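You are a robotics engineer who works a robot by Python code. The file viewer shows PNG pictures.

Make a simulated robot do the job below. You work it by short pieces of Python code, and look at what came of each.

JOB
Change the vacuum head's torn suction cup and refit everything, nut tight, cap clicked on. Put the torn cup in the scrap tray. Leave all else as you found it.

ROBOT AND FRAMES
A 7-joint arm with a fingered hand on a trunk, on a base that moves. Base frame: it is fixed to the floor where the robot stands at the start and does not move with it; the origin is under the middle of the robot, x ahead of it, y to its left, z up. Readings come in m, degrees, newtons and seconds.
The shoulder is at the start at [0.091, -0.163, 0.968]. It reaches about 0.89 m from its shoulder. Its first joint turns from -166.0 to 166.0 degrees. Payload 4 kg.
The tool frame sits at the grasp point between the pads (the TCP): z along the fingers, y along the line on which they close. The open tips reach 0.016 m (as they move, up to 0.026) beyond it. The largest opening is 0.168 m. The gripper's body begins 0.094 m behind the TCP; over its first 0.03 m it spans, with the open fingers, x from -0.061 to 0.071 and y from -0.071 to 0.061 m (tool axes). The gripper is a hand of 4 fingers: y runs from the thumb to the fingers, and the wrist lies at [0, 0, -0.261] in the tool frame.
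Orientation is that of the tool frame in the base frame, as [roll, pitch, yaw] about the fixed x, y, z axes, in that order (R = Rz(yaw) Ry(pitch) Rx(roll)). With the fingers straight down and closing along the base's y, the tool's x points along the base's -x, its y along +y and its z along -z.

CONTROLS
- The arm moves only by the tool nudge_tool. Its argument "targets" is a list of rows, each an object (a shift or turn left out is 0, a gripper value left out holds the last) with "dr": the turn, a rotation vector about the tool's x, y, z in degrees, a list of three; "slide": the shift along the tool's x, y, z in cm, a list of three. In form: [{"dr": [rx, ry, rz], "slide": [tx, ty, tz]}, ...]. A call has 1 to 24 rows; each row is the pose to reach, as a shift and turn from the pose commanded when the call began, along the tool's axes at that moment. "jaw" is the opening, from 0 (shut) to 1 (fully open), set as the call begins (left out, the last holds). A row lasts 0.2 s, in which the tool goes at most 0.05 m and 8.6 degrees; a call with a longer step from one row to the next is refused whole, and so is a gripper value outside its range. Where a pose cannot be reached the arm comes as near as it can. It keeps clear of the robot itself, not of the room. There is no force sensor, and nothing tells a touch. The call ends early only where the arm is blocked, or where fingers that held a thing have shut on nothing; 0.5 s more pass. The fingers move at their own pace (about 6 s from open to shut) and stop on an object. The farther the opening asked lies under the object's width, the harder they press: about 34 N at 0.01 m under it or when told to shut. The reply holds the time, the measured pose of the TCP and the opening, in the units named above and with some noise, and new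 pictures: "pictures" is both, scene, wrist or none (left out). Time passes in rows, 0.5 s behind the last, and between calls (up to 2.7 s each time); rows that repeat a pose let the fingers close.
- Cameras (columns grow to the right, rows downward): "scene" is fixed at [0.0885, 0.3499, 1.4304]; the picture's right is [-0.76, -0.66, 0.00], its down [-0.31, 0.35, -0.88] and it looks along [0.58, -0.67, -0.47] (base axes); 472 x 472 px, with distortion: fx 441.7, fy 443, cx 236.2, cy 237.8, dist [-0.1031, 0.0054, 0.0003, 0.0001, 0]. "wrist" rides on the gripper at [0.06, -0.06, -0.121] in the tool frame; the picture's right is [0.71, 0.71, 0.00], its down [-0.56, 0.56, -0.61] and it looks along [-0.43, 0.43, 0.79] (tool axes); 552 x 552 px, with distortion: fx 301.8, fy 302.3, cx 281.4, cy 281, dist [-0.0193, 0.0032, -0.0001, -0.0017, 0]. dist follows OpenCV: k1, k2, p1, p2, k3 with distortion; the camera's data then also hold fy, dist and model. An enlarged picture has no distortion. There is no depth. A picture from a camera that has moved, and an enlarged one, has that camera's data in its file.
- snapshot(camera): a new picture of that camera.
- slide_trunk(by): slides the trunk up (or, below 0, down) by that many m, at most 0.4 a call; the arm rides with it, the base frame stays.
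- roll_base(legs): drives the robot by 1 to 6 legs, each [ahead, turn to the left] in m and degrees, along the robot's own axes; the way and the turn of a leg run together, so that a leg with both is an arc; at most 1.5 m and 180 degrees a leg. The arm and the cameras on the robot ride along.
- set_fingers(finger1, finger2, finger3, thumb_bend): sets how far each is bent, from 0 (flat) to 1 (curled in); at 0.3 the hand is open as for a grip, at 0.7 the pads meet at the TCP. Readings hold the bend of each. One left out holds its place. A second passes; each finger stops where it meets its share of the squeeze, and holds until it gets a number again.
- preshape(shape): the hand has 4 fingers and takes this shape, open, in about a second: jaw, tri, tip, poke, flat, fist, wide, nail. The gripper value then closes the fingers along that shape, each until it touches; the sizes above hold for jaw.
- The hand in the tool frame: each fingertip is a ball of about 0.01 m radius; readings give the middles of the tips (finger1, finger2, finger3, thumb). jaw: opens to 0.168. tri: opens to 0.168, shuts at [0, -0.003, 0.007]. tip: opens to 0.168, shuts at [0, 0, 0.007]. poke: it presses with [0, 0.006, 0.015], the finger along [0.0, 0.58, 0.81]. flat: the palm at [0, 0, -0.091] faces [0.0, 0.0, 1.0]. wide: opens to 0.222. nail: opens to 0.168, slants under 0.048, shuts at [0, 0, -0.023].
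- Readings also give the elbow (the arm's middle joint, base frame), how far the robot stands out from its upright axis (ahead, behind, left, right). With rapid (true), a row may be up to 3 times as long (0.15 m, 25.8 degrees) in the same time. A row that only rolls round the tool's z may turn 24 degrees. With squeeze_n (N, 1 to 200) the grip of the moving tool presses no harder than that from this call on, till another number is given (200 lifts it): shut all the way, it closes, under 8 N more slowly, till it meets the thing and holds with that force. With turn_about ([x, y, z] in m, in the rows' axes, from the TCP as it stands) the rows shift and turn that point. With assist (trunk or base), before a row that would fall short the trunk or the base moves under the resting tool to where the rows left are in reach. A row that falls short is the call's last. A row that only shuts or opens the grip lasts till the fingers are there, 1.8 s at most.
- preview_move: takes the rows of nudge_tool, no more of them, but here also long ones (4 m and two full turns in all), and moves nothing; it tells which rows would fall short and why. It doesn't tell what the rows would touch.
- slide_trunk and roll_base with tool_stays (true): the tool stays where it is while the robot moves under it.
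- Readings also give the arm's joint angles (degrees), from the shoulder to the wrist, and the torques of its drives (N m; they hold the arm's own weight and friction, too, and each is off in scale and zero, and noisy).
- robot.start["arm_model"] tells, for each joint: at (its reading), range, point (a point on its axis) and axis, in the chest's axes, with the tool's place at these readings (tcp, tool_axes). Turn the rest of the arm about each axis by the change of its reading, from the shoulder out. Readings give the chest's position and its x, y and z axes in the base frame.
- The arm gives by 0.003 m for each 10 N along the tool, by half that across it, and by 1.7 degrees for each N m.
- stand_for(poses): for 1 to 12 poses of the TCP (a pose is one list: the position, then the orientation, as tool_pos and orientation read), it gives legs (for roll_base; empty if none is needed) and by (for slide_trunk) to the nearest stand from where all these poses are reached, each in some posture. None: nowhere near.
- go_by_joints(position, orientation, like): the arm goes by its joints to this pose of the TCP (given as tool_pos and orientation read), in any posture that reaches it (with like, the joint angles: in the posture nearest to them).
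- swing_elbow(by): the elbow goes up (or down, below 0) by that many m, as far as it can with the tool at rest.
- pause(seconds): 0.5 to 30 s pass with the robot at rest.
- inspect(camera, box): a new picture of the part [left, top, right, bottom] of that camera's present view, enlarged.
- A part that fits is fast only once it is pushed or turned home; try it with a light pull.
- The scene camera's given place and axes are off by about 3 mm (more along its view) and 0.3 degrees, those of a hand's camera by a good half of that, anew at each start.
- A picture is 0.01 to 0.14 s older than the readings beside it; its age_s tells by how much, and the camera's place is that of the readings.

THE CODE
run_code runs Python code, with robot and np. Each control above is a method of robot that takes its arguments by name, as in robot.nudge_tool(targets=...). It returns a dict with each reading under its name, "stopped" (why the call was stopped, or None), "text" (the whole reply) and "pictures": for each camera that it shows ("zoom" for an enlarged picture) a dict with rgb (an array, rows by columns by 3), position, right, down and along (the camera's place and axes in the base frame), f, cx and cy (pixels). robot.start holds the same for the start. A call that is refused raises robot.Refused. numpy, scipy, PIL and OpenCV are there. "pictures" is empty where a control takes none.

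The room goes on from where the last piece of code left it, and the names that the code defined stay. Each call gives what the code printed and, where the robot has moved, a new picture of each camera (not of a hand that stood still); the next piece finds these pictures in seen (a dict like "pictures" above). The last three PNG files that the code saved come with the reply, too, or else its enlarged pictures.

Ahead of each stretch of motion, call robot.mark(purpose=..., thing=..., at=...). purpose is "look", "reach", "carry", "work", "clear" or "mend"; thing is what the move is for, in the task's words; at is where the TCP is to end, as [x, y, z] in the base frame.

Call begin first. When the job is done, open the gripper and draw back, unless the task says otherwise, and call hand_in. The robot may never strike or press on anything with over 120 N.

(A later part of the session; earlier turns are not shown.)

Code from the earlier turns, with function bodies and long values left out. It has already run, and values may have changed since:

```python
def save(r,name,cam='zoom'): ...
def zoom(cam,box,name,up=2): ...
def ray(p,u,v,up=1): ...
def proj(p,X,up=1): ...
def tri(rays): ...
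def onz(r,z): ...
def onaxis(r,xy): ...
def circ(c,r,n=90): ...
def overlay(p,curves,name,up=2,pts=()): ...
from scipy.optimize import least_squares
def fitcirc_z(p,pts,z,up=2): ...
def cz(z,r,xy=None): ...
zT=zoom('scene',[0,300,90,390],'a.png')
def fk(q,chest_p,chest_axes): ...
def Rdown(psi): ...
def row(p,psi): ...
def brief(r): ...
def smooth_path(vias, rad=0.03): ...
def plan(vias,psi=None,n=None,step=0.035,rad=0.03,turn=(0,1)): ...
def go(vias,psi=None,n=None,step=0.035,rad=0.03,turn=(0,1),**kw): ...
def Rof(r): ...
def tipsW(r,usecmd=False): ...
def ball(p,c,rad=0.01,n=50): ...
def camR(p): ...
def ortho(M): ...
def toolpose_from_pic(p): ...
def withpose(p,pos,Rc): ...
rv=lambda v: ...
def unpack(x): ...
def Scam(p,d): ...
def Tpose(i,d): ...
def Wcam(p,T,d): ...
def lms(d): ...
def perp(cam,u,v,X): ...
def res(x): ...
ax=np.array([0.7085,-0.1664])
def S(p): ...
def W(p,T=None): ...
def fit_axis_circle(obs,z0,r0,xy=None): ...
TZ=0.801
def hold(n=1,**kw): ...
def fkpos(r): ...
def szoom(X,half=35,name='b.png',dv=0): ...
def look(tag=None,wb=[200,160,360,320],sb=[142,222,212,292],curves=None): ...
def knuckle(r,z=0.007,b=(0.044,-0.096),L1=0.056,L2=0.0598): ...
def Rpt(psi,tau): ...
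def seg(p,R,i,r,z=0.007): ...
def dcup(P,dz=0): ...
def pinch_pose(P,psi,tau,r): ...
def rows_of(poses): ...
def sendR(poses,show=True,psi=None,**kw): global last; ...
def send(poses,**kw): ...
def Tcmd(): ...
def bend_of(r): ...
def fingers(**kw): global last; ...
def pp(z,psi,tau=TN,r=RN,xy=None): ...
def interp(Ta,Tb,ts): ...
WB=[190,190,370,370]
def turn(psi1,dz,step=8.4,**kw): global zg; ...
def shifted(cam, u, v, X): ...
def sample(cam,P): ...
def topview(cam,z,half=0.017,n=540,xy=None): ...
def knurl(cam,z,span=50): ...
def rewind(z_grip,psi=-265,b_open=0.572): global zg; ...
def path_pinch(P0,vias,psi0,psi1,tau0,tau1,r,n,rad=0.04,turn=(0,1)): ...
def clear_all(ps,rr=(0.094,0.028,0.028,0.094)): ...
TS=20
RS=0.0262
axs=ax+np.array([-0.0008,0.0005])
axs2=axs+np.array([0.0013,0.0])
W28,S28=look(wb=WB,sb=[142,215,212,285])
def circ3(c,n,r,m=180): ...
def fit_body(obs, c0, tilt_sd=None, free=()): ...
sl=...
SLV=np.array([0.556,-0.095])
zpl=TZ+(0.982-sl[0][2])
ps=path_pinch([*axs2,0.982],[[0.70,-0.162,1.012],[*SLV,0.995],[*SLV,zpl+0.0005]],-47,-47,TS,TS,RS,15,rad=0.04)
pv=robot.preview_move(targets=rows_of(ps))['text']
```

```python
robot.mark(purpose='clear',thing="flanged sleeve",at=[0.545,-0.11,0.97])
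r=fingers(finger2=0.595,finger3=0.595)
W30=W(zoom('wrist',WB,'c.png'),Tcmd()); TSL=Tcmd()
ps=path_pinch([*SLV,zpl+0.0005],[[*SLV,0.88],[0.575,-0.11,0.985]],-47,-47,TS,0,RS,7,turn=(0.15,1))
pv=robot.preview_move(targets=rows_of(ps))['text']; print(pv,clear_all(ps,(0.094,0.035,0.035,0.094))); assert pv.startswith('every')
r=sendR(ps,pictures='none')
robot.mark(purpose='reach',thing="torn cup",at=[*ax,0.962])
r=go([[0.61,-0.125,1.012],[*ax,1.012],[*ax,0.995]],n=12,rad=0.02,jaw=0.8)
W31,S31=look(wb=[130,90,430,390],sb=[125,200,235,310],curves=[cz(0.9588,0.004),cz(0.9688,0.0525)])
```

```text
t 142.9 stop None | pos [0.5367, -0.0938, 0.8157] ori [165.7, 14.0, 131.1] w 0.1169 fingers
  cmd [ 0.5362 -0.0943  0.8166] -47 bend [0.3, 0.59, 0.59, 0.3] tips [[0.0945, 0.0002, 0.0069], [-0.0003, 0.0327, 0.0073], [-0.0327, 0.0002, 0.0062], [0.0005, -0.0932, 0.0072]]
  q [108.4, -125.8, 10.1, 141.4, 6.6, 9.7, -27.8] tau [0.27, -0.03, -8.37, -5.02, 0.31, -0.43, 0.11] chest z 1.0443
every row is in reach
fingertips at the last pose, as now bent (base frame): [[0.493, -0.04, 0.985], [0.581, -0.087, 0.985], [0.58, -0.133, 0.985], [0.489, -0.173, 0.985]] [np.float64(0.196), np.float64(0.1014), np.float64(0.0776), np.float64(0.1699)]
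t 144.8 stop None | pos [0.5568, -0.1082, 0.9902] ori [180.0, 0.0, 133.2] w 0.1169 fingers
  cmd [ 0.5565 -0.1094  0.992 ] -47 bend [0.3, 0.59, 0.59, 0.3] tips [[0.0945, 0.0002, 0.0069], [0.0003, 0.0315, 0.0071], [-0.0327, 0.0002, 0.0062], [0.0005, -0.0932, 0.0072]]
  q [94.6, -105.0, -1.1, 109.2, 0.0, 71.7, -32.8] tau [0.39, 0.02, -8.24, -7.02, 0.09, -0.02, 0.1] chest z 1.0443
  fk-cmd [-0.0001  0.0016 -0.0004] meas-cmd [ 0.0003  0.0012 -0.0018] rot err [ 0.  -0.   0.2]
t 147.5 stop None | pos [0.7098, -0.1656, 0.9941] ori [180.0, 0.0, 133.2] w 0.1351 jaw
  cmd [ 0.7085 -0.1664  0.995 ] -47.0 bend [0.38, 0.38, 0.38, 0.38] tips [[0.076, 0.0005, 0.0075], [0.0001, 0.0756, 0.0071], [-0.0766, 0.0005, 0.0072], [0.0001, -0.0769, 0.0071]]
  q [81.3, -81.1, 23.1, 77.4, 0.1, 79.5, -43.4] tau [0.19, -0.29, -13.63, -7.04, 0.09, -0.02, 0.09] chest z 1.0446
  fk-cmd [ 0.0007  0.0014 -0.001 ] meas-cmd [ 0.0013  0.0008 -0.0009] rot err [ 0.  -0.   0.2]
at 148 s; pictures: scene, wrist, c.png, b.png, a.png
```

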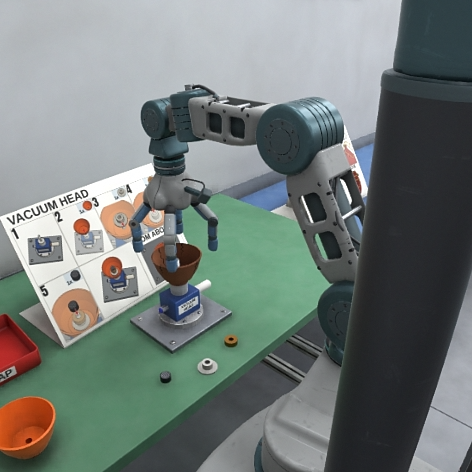

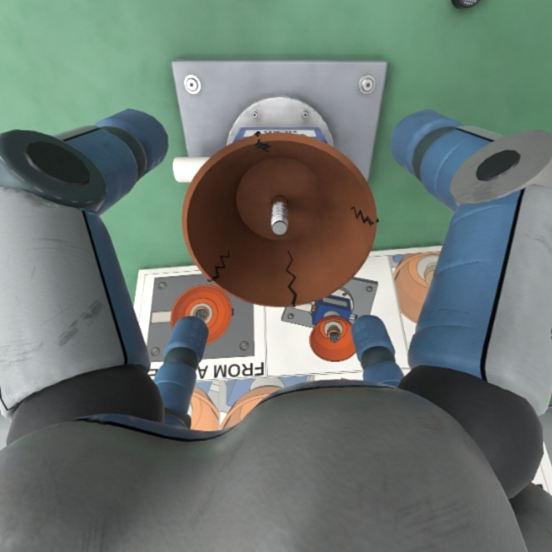

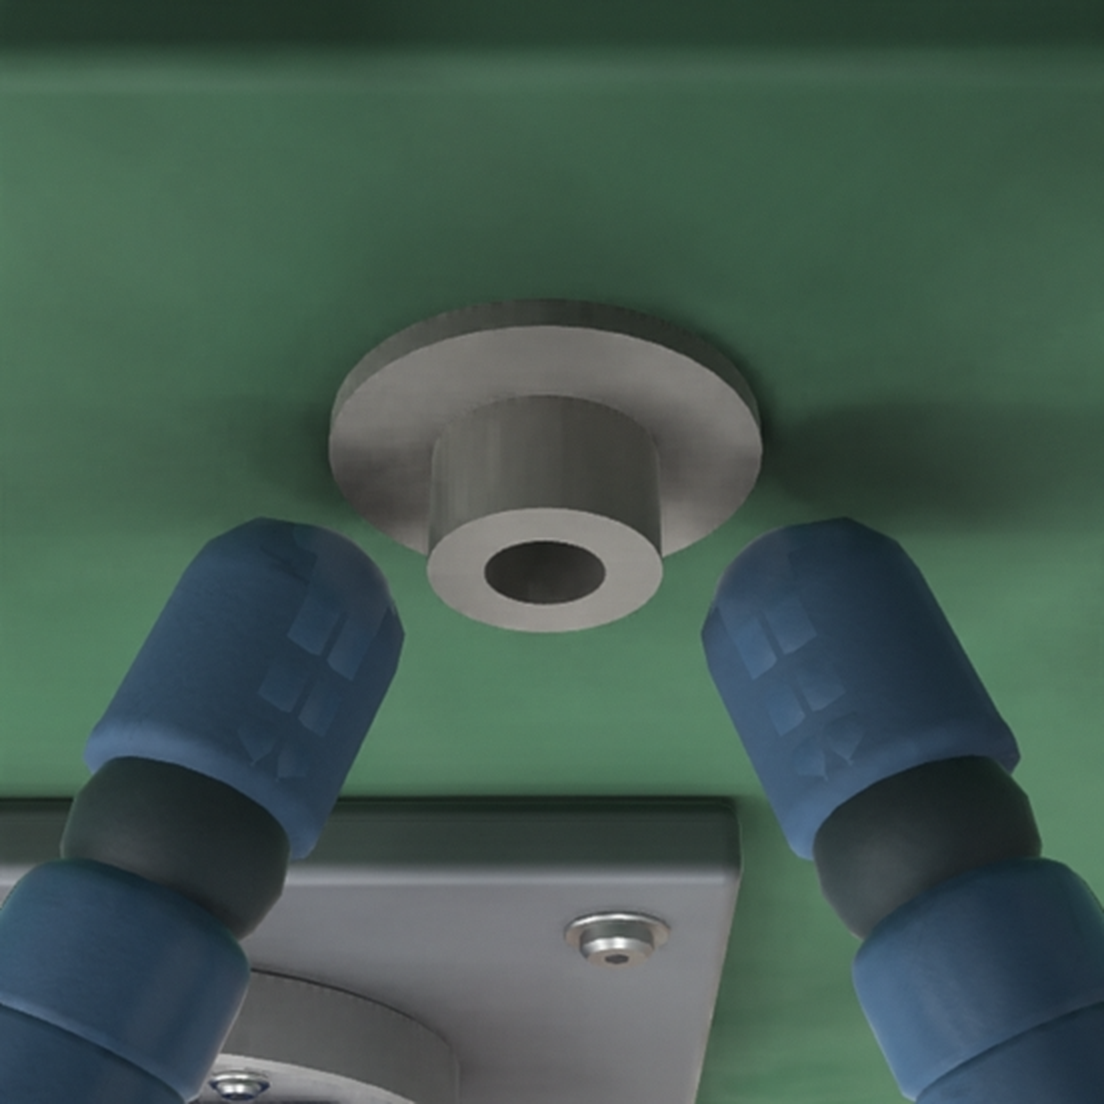

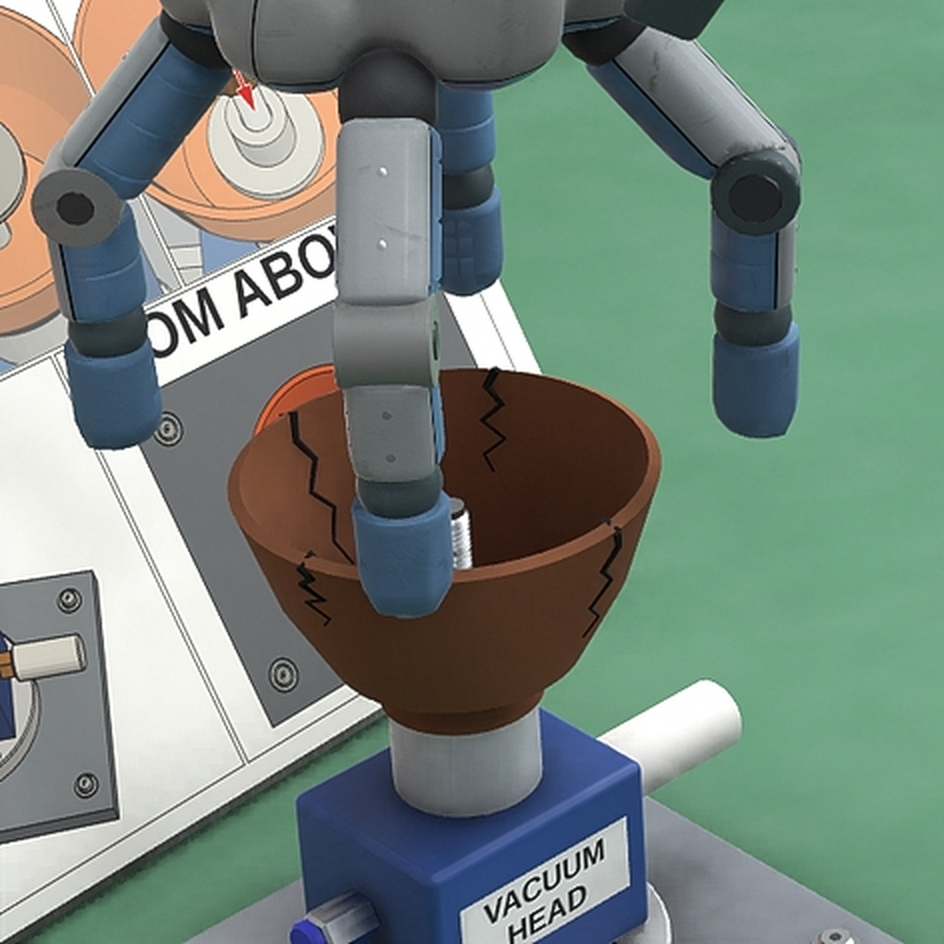

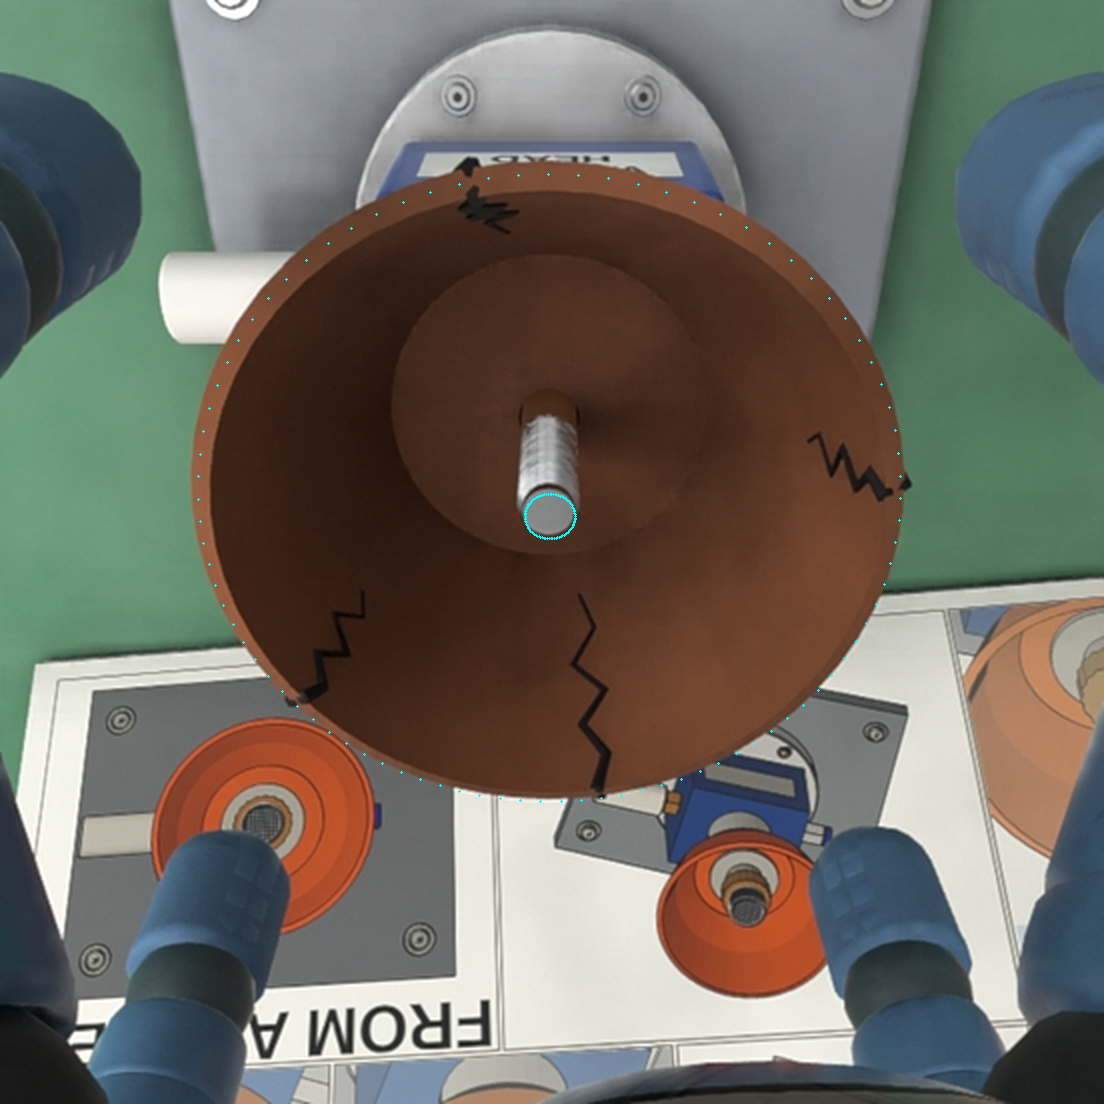

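```python
axc=ax+np.array([-0.0006,-0.0002])
r=send([([*axc,z],-47) for z in (0.988,0.975,0.964,0.960)],jaw=0.70,pictures='none')
robot.mark(purpose='work',thing="torn cup",at=[*axc,0.960])
r=hold(1,jaw=0.0,squeeze_n=20)
W32,S32=look(wb=[130,110,430,410],sb=[125,200,235,310],curves=[cz(0.9588,0.004),cz(0.9688,0.0525)])
```

```text
t 148.8 stop None | pos [0.7092, -0.1657, 0.9587] ori [179.8, 0.1, 133.1] w 0.1139 jaw
  cmd [ 0.7079 -0.1666  0.96  ] -47.0 bend [0.43, 0.43, 0.43, 0.43] tips [[0.066, 0.0004, 0.0065], [-0.0001, 0.0662, 0.0067], [-0.0665, 0.0003, 0.0068], [0.0001, -0.0675, 0.0076]]
  q [82.9, -82.7, 24.8, 81.7, 0.1, 73.3, -43.4] tau [0.18, -0.14, -13.76, -7.28, 0.08, 0.11, 0.11] chest z 1.0446
  fk-cmd [ 0.0008  0.0009 -0.0001] meas-cmd [ 0.0013  0.0009 -0.0013] rot err [ 0.06 -0.21  0.1 ]
t 150.5 stop None | pos [0.7093, -0.1656, 0.9586] ori [179.8, 0.1, 133.1] w 0.0874 jaw
  cmd [ 0.7079 -0.1666  0.96  ] -47.0 bend [0.49, 0.49, 0.5, 0.49] tips [[0.0528, -0.0004, 0.0053], [0.0004, 0.0527, 0.0062], [-0.0518, 0.0001, 0.006], [0.0002, -0.0516, 0.0059]]
  q [82.9, -82.7, 24.8, 81.7, 0.1, 73.3, -43.4] tau [0.12, 0.06, -13.68, -7.41, -0.01, 0.06, 0.14] chest z 1.0446
  fk-cmd [ 0.0009  0.0009 -0.0002] meas-cmd [ 0.0014  0.001  -0.0014] rot err [ 0.06 -0.21  0.1 ]
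at 151 s; pictures: scene, wrist, b.png, a.png
```

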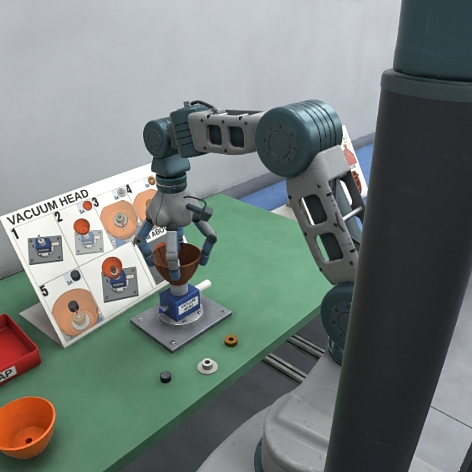

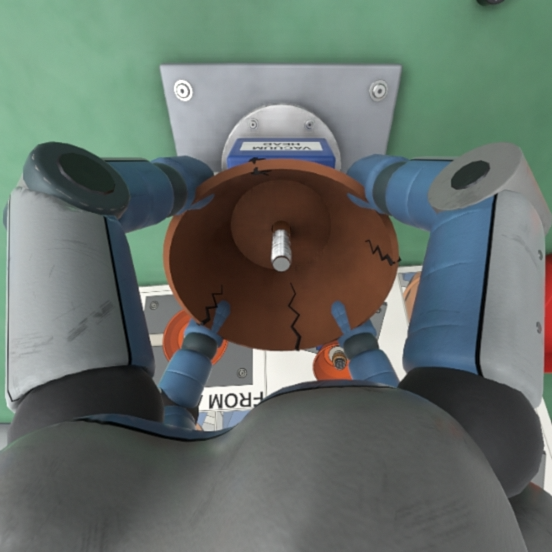

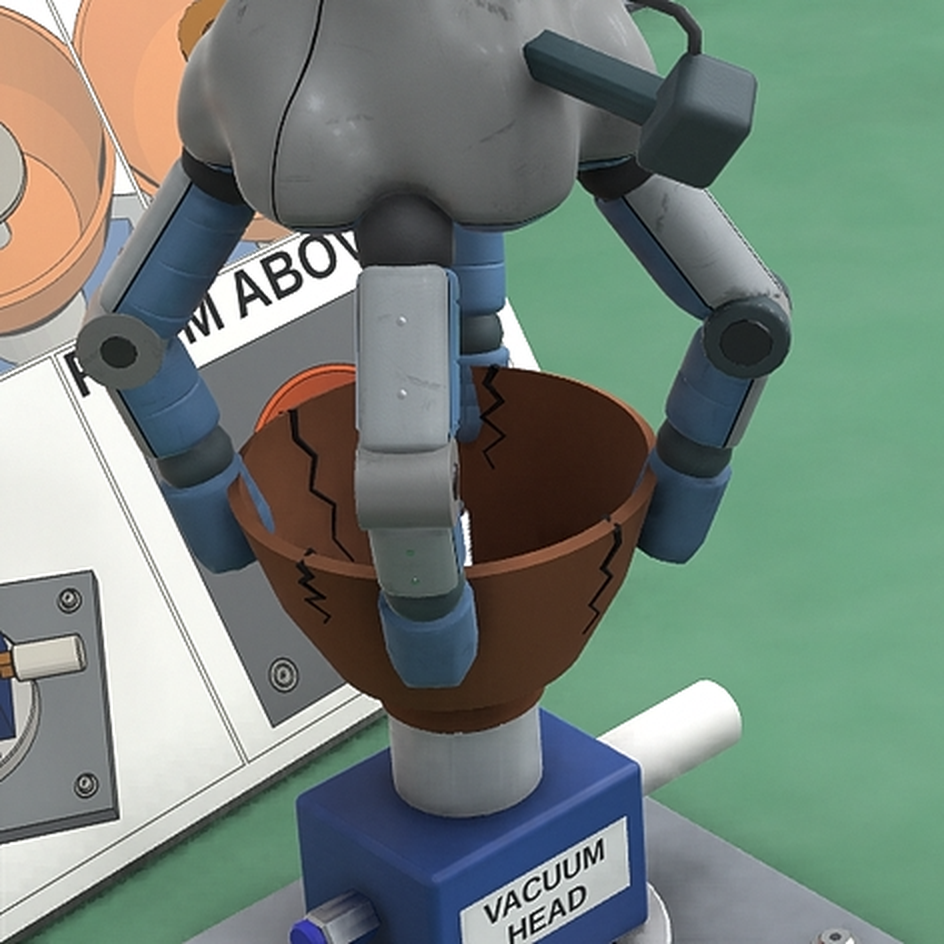

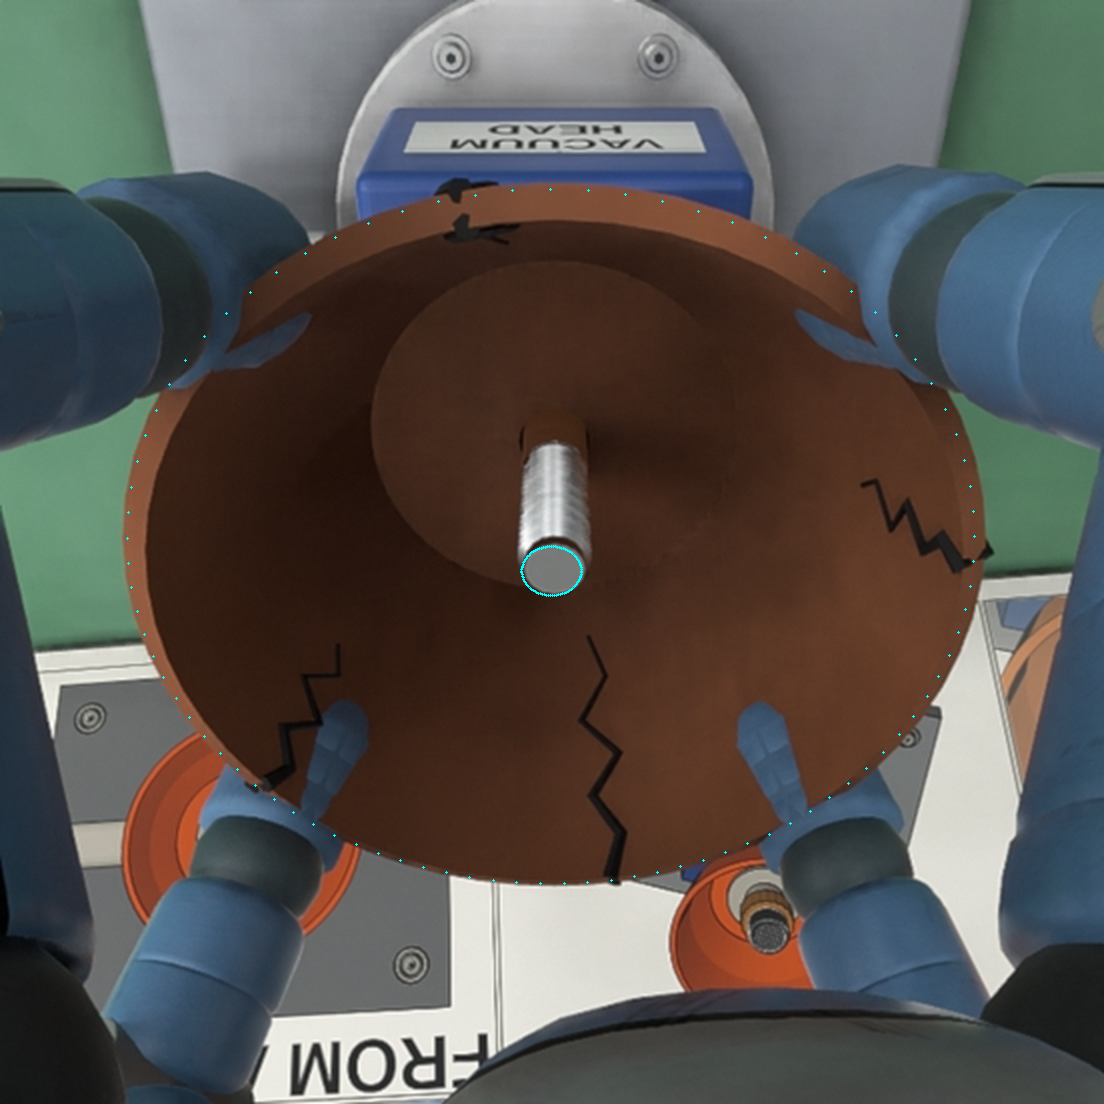

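```python
ps=[([*axc,z],-47) for z in (0.963,0.968,0.976,0.987,1.0,1.012,1.021,1.025)]
pv=robot.preview_move(targets=rows_of([(p,Rdown(s)) for p,s in ps]))['text']; print(pv); assert pv.startswith('every')
robot.mark(purpose='carry',thing="torn cup",at=[*axc,1.025])
r=send(ps)
W33,S33=look(wb=[130,110,430,410],sb=[125,190,235,300])
ST_=S(zT)
tp=onz(ray(ST_,440,642,2),TZ); h=onaxis(ray(ST_,410,490,2),tp); print(tp,h)
print(onz(ray(ST_,92,165,2),h[2]),onz(ray(ST_,0,722,2),h[2]),onz(ray(ST_,0,183,2),h[2]),onz(ray(ST_,250,325,2),h[2]))
```

```text
every row is in reach
fingertips at the last pose, as now bent (base frame): [[0.673, -0.128, 1.019], [0.748, -0.13, 1.019], [0.744, -0.204, 1.019], [0.671, -0.202, 1.019]]
t 152.6 stop None | pos [0.7084, -0.1665, 1.0253] ori [179.8, 0.1, 133.1] w 0.0874 jaw
  cmd [ 0.7079 -0.1666  1.025 ] -47.0 bend [0.49, 0.49, 0.5, 0.49] tips [[0.0528, -0.0004, 0.0053], [0.0004, 0.0527, 0.0062], [-0.0518, 0.0001, 0.006], [0.0002, -0.0516, 0.0059]]
  q [78.1, -77.5, 20.3, 75.4, 0.2, 84.1, -43.8] tau [0.31, -0.6, -13.15, -6.96, 0.09, -0.01, 0.16] chest z 1.0446
  fk-cmd [ 0.0003  0.0003 -0.0004] meas-cmd [0.0005 0.0001 0.0003] rot err [ 0.06 -0.21  0.1 ]
[0.8169 0.1229 0.801 ] [0.8162 0.1206 0.841 ]
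[0.9721 0.1162 0.841 ] [0.8137 0.2023 0.841 ] [0.9812 0.1326 0.841 ] [0.8911 0.1183 0.841 ]
at 153 s; pictures: scene, wrist, a.png, b.png
```

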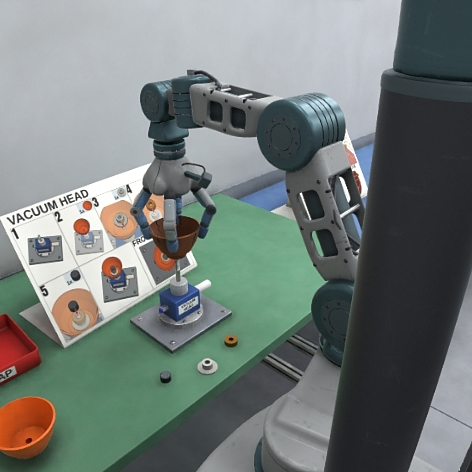

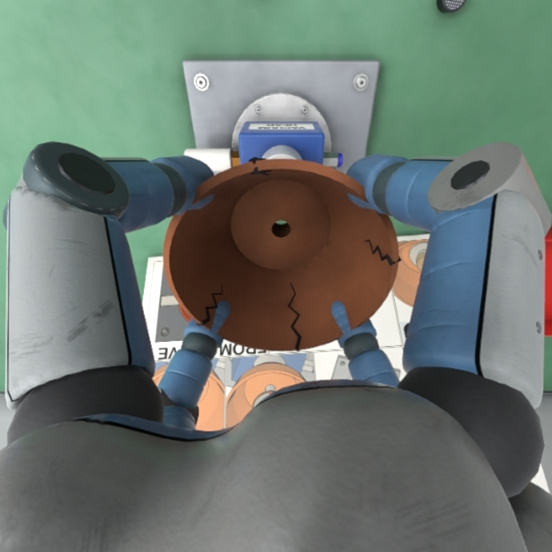

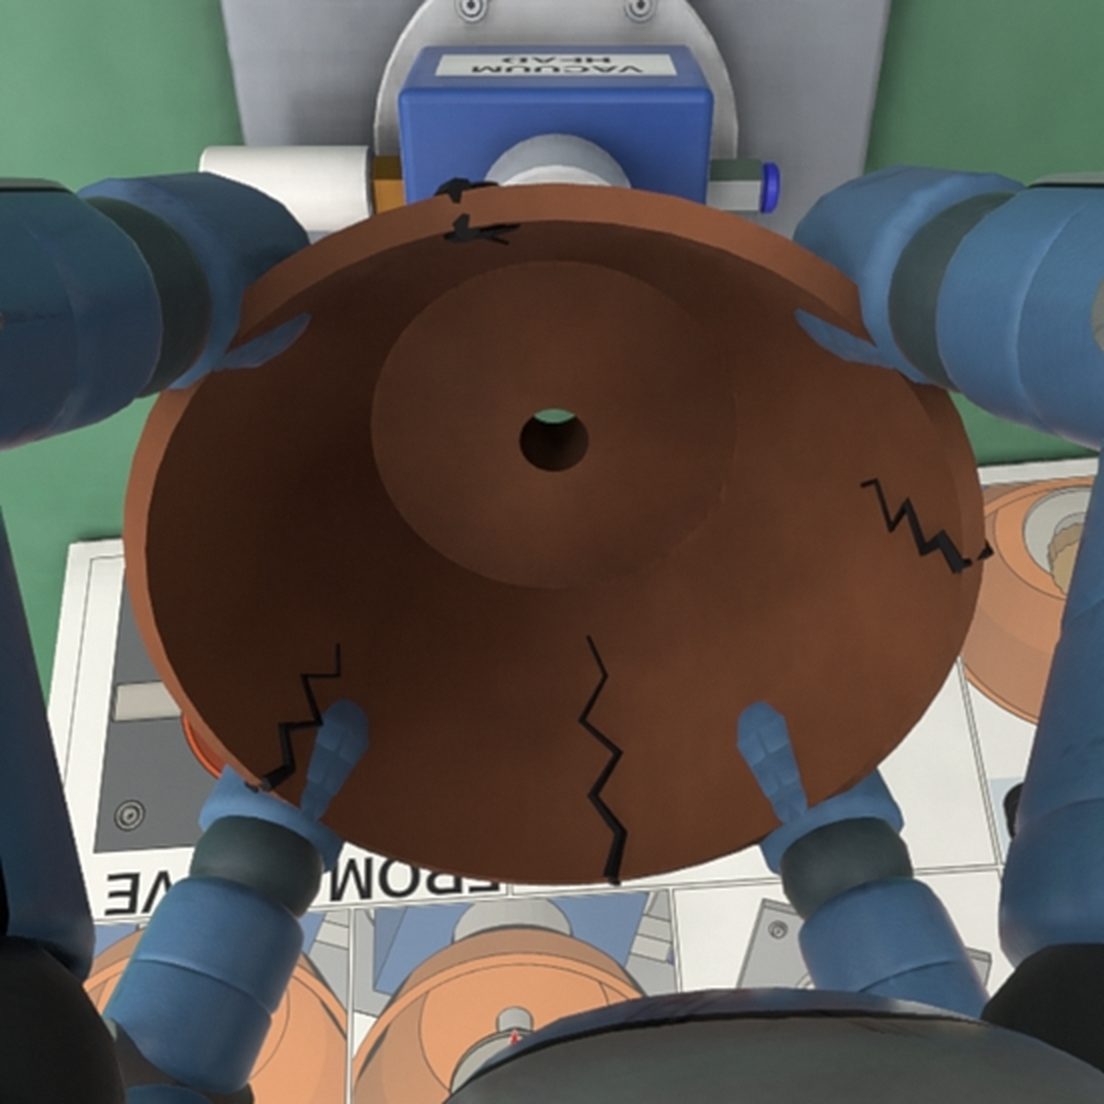

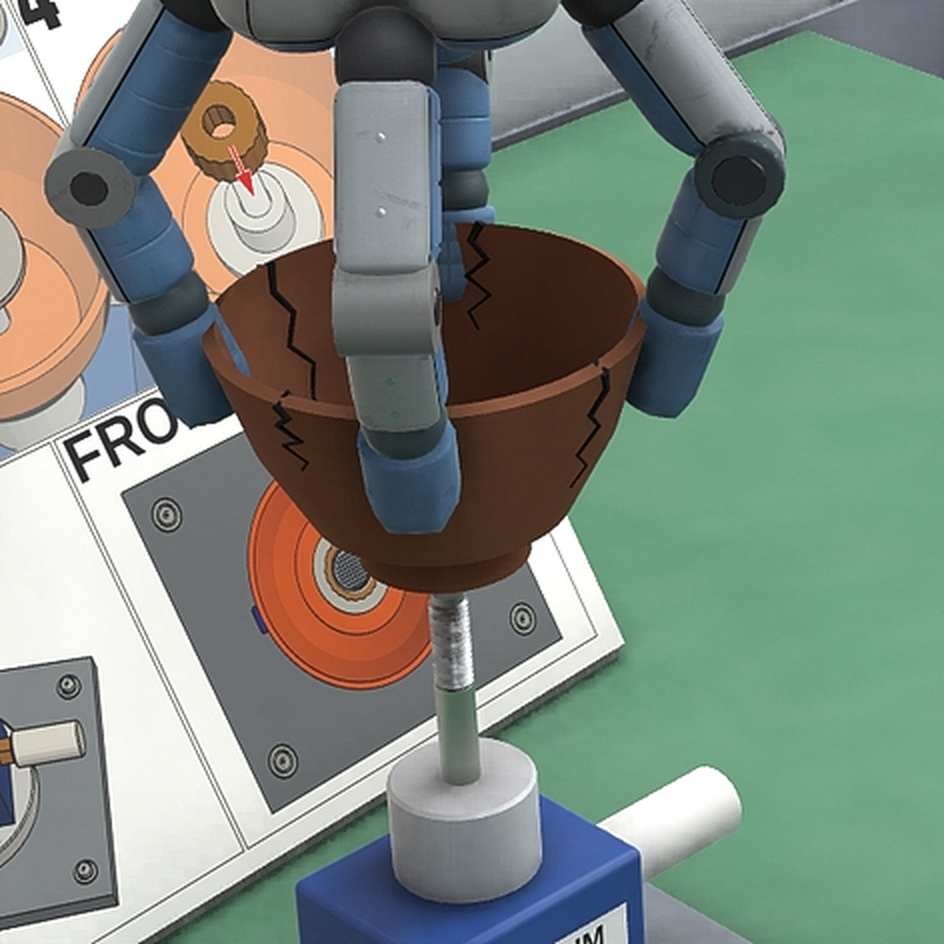

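```python
TR=np.array([0.892,0.2])
ps=plan([[0.76,0.06,1.0],[0.875,0.192,0.95],[*TR,0.92]],n=17,rad=0.06)
pv=robot.preview_move(targets=rows_of([(p,Rdown(s)) for p,s in ps]+[(np.r_[TR,0.86],Rdown(-47))]))['text']; print(pv); assert pv.startswith('every')
robot.mark(purpose='carry',thing="torn cup",at=[*TR,0.86])
r=send(ps)
W34=W(zoom('wrist',[76,40,486,450],'a.png'),Tcmd()); S34=S(zoom('scene',[0,240,150,390],'b.png'))
```

```text
every row is in reach
fingertips at the last pose, as now bent (base frame): [[0.857, 0.239, 0.854], [0.932, 0.236, 0.854], [0.928, 0.162, 0.854], [0.855, 0.165, 0.854]]
t 156.4 stop None | pos [0.8929, 0.2002, 0.9195] ori [179.9, 0.1, 133.1] w 0.0874 jaw
  cmd [0.892 0.2   0.92 ] -47.0 bend [0.49, 0.49, 0.5, 0.49] tips [[0.0528, -0.0004, 0.0053], [0.0004, 0.0527, 0.0062], [-0.0518, 0.0001, 0.006], [0.0002, -0.0516, 0.0059]]
  q [11.0, -37.6, 54.7, 39.7, 1.1, 85.5, -17.6] tau [0.6, -0.27, -18.71, -7.39, 0.09, -0.03, 0.1] chest z 1.0448
  fk-cmd [-0.0003  0.0021 -0.0001] meas-cmd [ 0.0009  0.0002 -0.0005] rot err [-0.   -0.14  0.1 ]
at 156 s; pictures: scene, wrist, a.png, b.png
```

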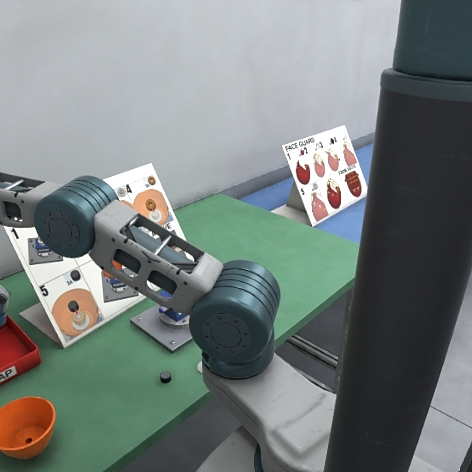

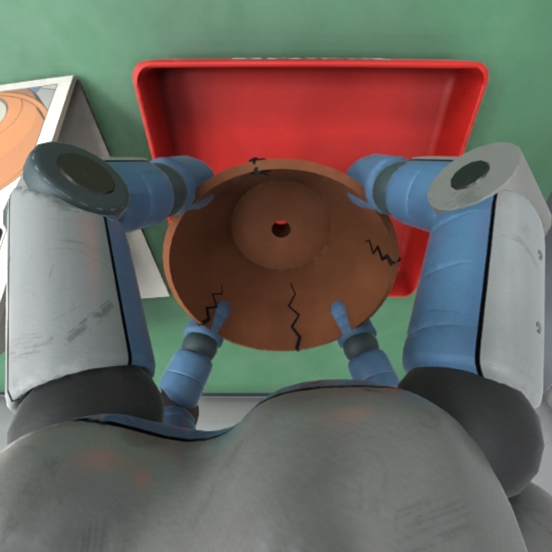

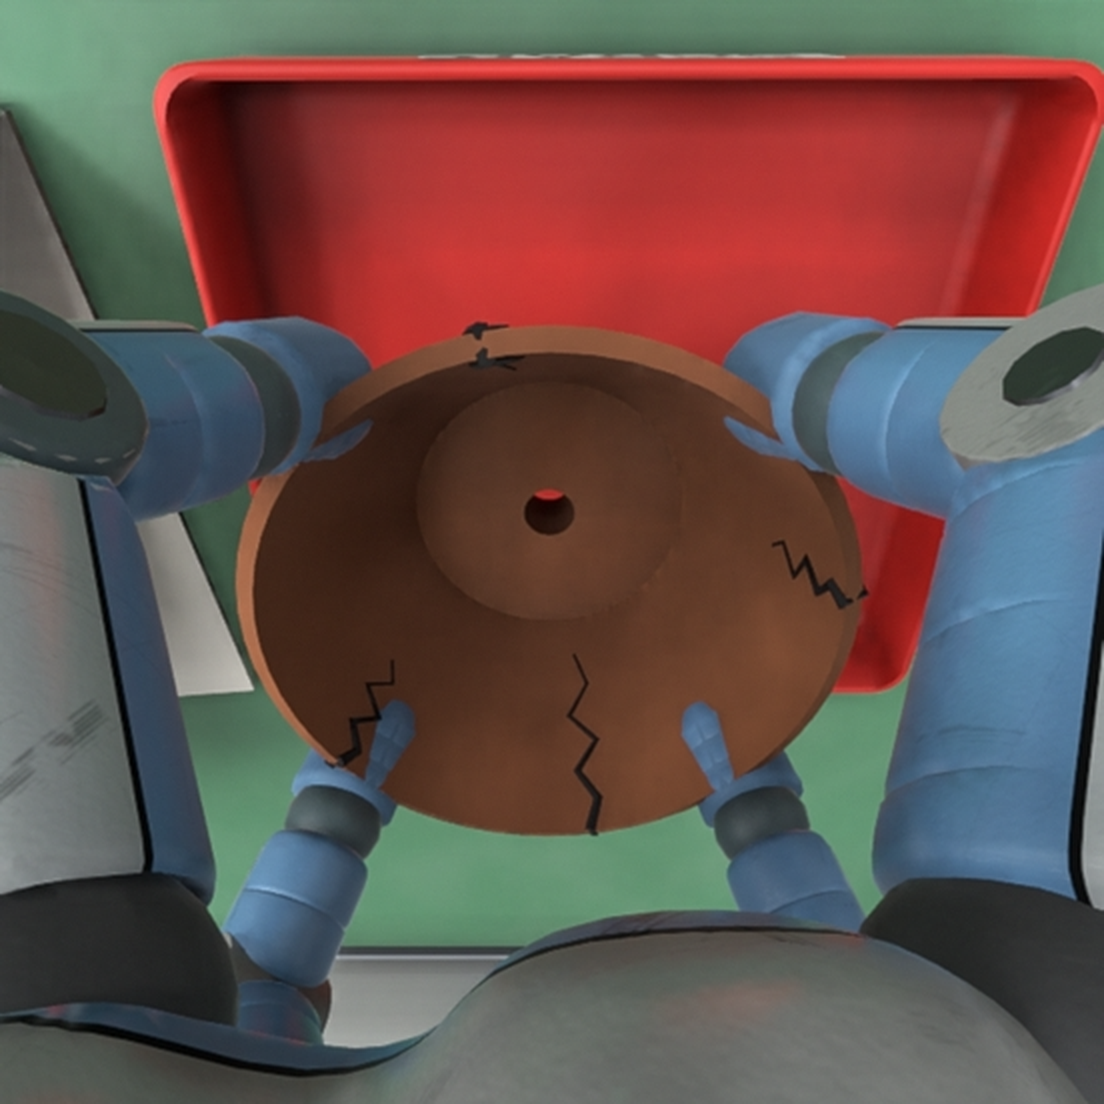

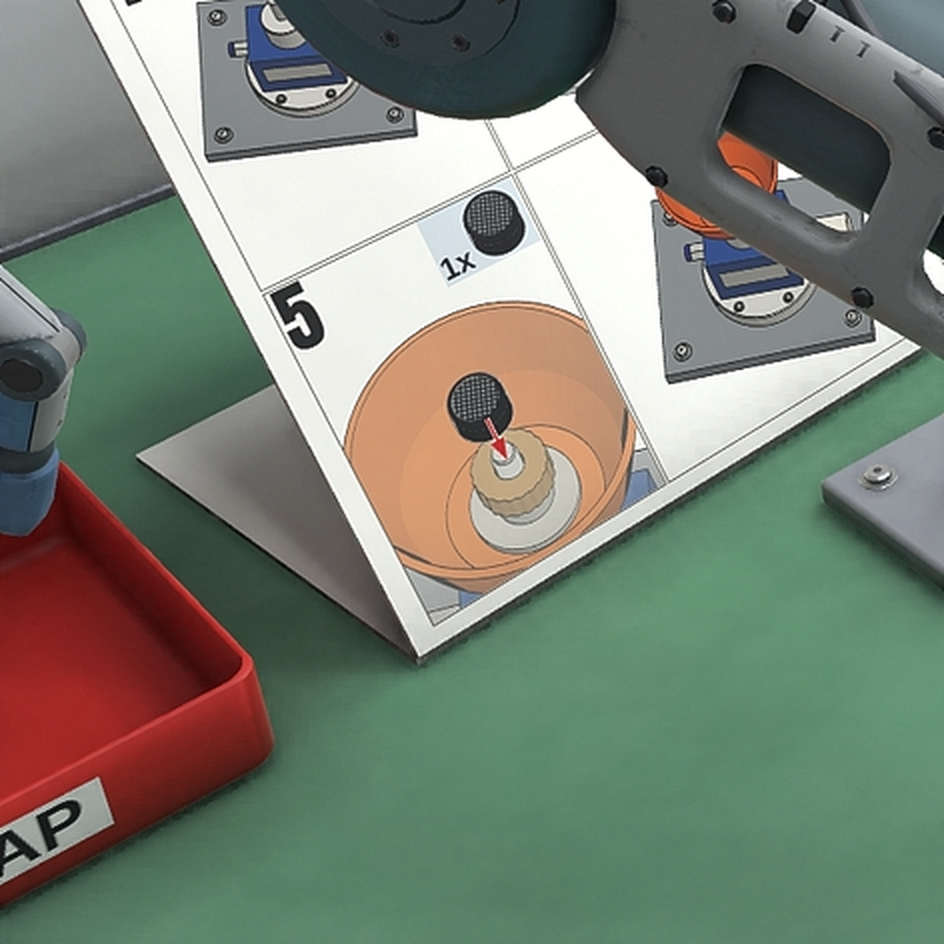

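```python
print([onz(ray(W34,u,v,2),0.841) for u,v in ((160,62),(1102,62),(900,690))])
TR=np.array([0.893,0.21])
r=send([([0.892,0.203,0.912],-47),([0.893,0.208,0.893],-47),([*TR,0.875],-47),([*TR,0.864],-47),([*TR,0.8595],-47)],pictures='none')
robot.mark(purpose='clear',thing="torn cup",at=[*TR,0.8595])
r=hold(1,jaw=0.74)
W35=W(zoom('wrist',[76,40,486,450],'a.png'),Tcmd())
zN=S(zoom('scene',[0,385,80,465],'b.png'))
for z in (0.864,0.866): print(z,fitcirc_z(zN,[(430,145),(663,325),(110,763),(0,330),(200,198),(600,200),(250,742),(400,675),(560,548),(630,440),(0,738)],z))
print(onz(ray(zN,349,640,2),TZ+0.0185))
```

```text
[array([0.8106, 0.1254, 0.841 ]), array([0.8173, 0.3147, 0.841 ]), array([0.9841, 0.313 , 0.841 ])]
t 157.7 stop None | pos [0.8943, 0.2119, 0.8587] ori [179.8, 0.1, 133.1] w 0.0874 jaw
  cmd [0.893  0.21   0.8595] -47.0 bend [0.49, 0.49, 0.5, 0.49] tips [[0.0528, -0.0004, 0.0053], [0.0004, 0.0527, 0.0062], [-0.0518, 0.0001, 0.006], [0.0002, -0.0516, 0.0059]]
  q [12.3, -39.9, 59.3, 43.3, 0.5, 77.2, -16.0] tau [0.64, -0.47, -19.25, -7.2, -0.08, -0.03, 0.18] chest z 1.0448
  fk-cmd [ 0.0011  0.0012 -0.0001] meas-cmd [ 0.0013  0.0019 -0.0008] rot err [ 0.06 -0.21  0.1 ]
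t 158.9 stop None | pos [0.8943, 0.2119, 0.8588] ori [179.8, 0.1, 133.1] w 0.1232 jaw
  cmd [0.893  0.21   0.8595] -47.0 bend [0.4, 0.4, 0.4, 0.41] tips [[0.0725, -0.0003, 0.007], [0.0, 0.0719, 0.0074], [-0.0726, 0.0001, 0.0063], [0.0007, -0.0723, 0.0062]]
  q [12.3, -39.9, 59.3, 43.3, 0.5, 77.2, -15.9] tau [0.16, -0.27, -18.4, -7.26, 0.04, 0.06, 0.12] chest z 1.0448
  fk-cmd [ 0.001   0.0011 -0.0001] meas-cmd [ 0.0013  0.0019 -0.0007] rot err [ 0.06 -0.21  0.1 ]
0.864 (array([0.6443, 0.2341, 0.0526]), np.float64(0.0010109924590062103))
0.866 (array([0.6424, 0.2346, 0.0524]), np.float64(0.001007425786315068))
[0.6431 0.2347 0.8195]
at 159 s; pictures: scene, wrist, a.png, b.png
```

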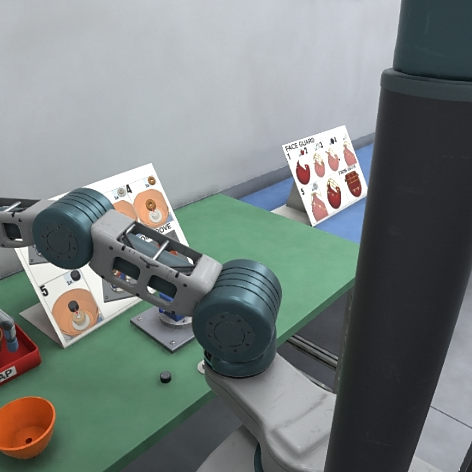

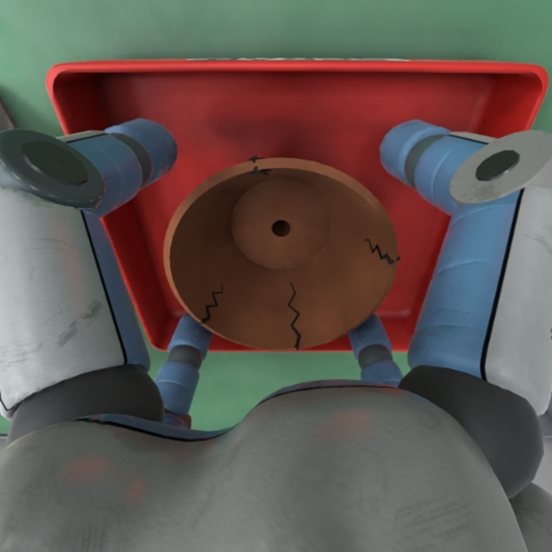

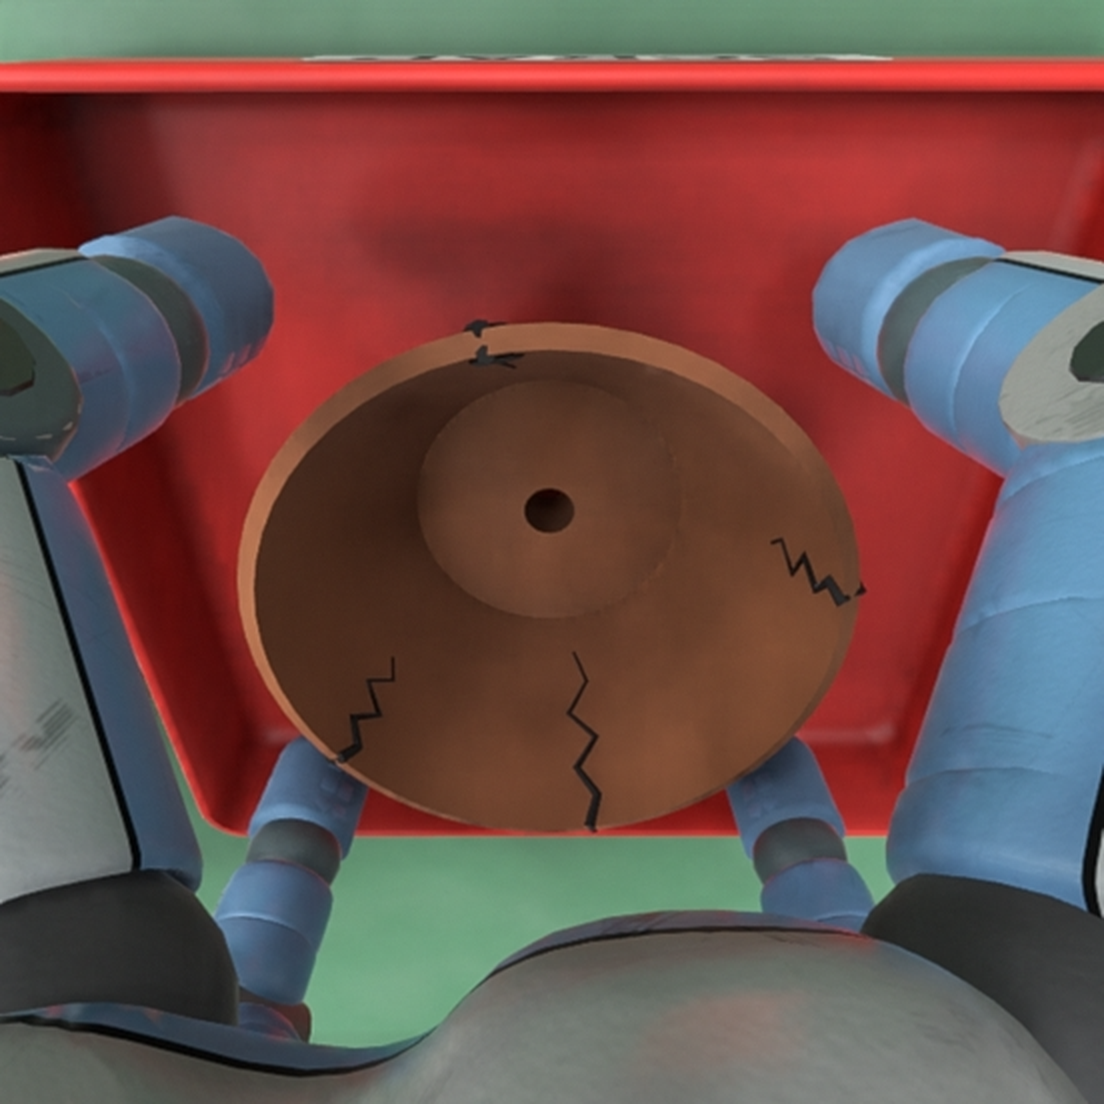

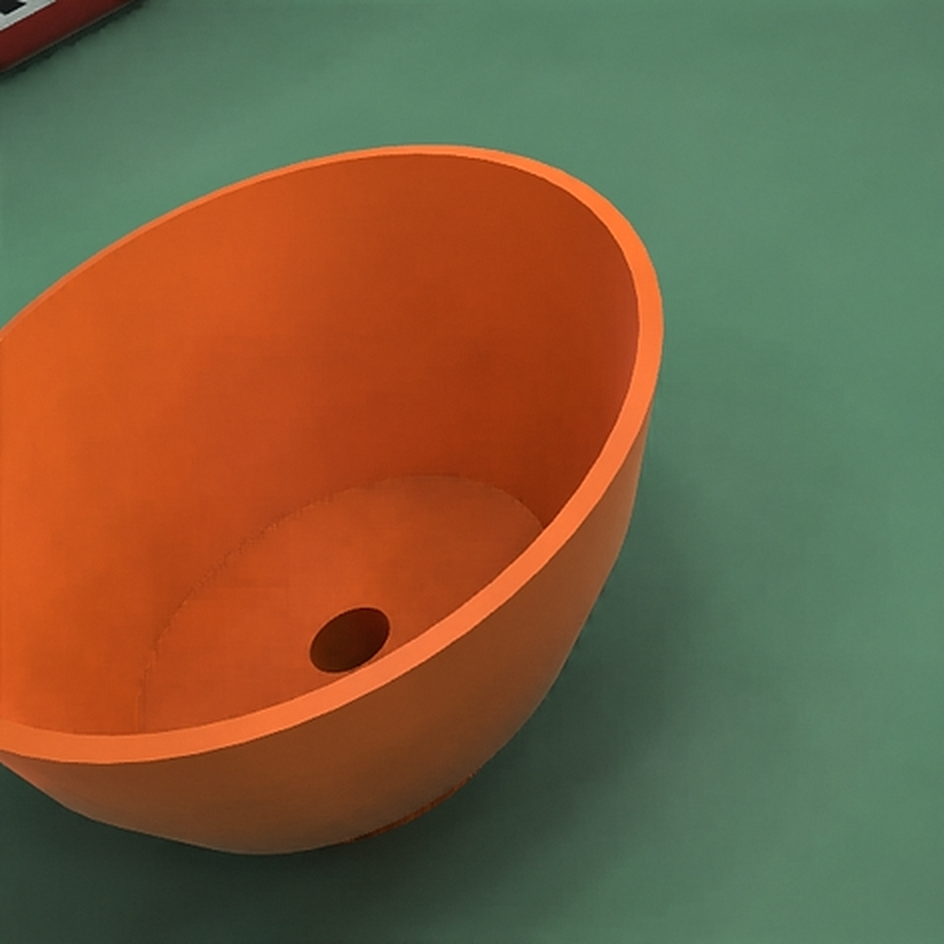

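```python
NC=np.array([0.6427,0.234])
ps=plan([[*TR,0.92],[*NC,0.925],[*NC,0.89]],n=13,rad=0.03)
pv=robot.preview_move(targets=rows_of([(p,Rdown(s)) for p,s in ps]+[(np.r_[NC,0.856],Rdown(-47))]))['text']; print(pv); assert pv.startswith('every')
print(np.array([p for p,s in ps]))
robot.mark(purpose='reach',thing="new suction cup",at=[*NC,0.856])
r=send(ps)
W36=W(zoom('wrist',[130,90,430,390],'a.png'),Tcmd()); S36=S(zoom('scene',[0,352,120,472],'b.png'))
overlay(W36,[cz(TZ+0.0185,0.0054,NC),cz(TZ+0.0655,0.0498,NC)],'a.png')
```

```text
every row is in reach
fingertips at the last pose, as now bent (base frame): [[0.594, 0.287, 0.85], [0.696, 0.283, 0.849], [0.693, 0.182, 0.849], [0.591, 0.185, 0.85]]
[[0.893  0.21   0.8651]
 [0.893  0.21   0.8819]
 [0.8884 0.2104 0.9089]
 [0.8604 0.2131 0.9207]
 [0.8285 0.2162 0.9213]
 [0.7967 0.2192 0.9219]
 [0.7649 0.2223 0.9226]
 [0.7331 0.2253 0.9232]
 [0.7012 0.2284 0.9238]
 [0.6694 0.2314 0.9243]
 [0.6462 0.2337 0.9118]
 [0.6427 0.234  0.8956]
 [0.6427 0.234  0.89  ]]
t 162.0 stop None | pos [0.6434, 0.2346, 0.8896] ori [-179.8, 0.0, 133.0] w 0.1233 jaw
  cmd [0.6427 0.234  0.89  ] -47.0 bend [0.4, 0.4, 0.4, 0.41] tips [[0.0719, 0.0006, 0.008], [0.0, 0.0719, 0.0074], [-0.0726, 0.0001, 0.0063], [0.0007, -0.0723, 0.0062]]
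  q [40.3, -93.4, 28.9, 89.8, -0.1, 61.3, 10.1] tau [0.01, 0.28, -13.76, -7.09, -0.1, 0.12, 0.16] chest z 1.0451
  fk-cmd [-0.0004  0.0008  0.0004] meas-cmd [ 0.0007  0.0006 -0.0004] rot err [-0.14  0.15 -0.  ]
at 162 s; pictures: scene, wrist, b.png, a.png
```

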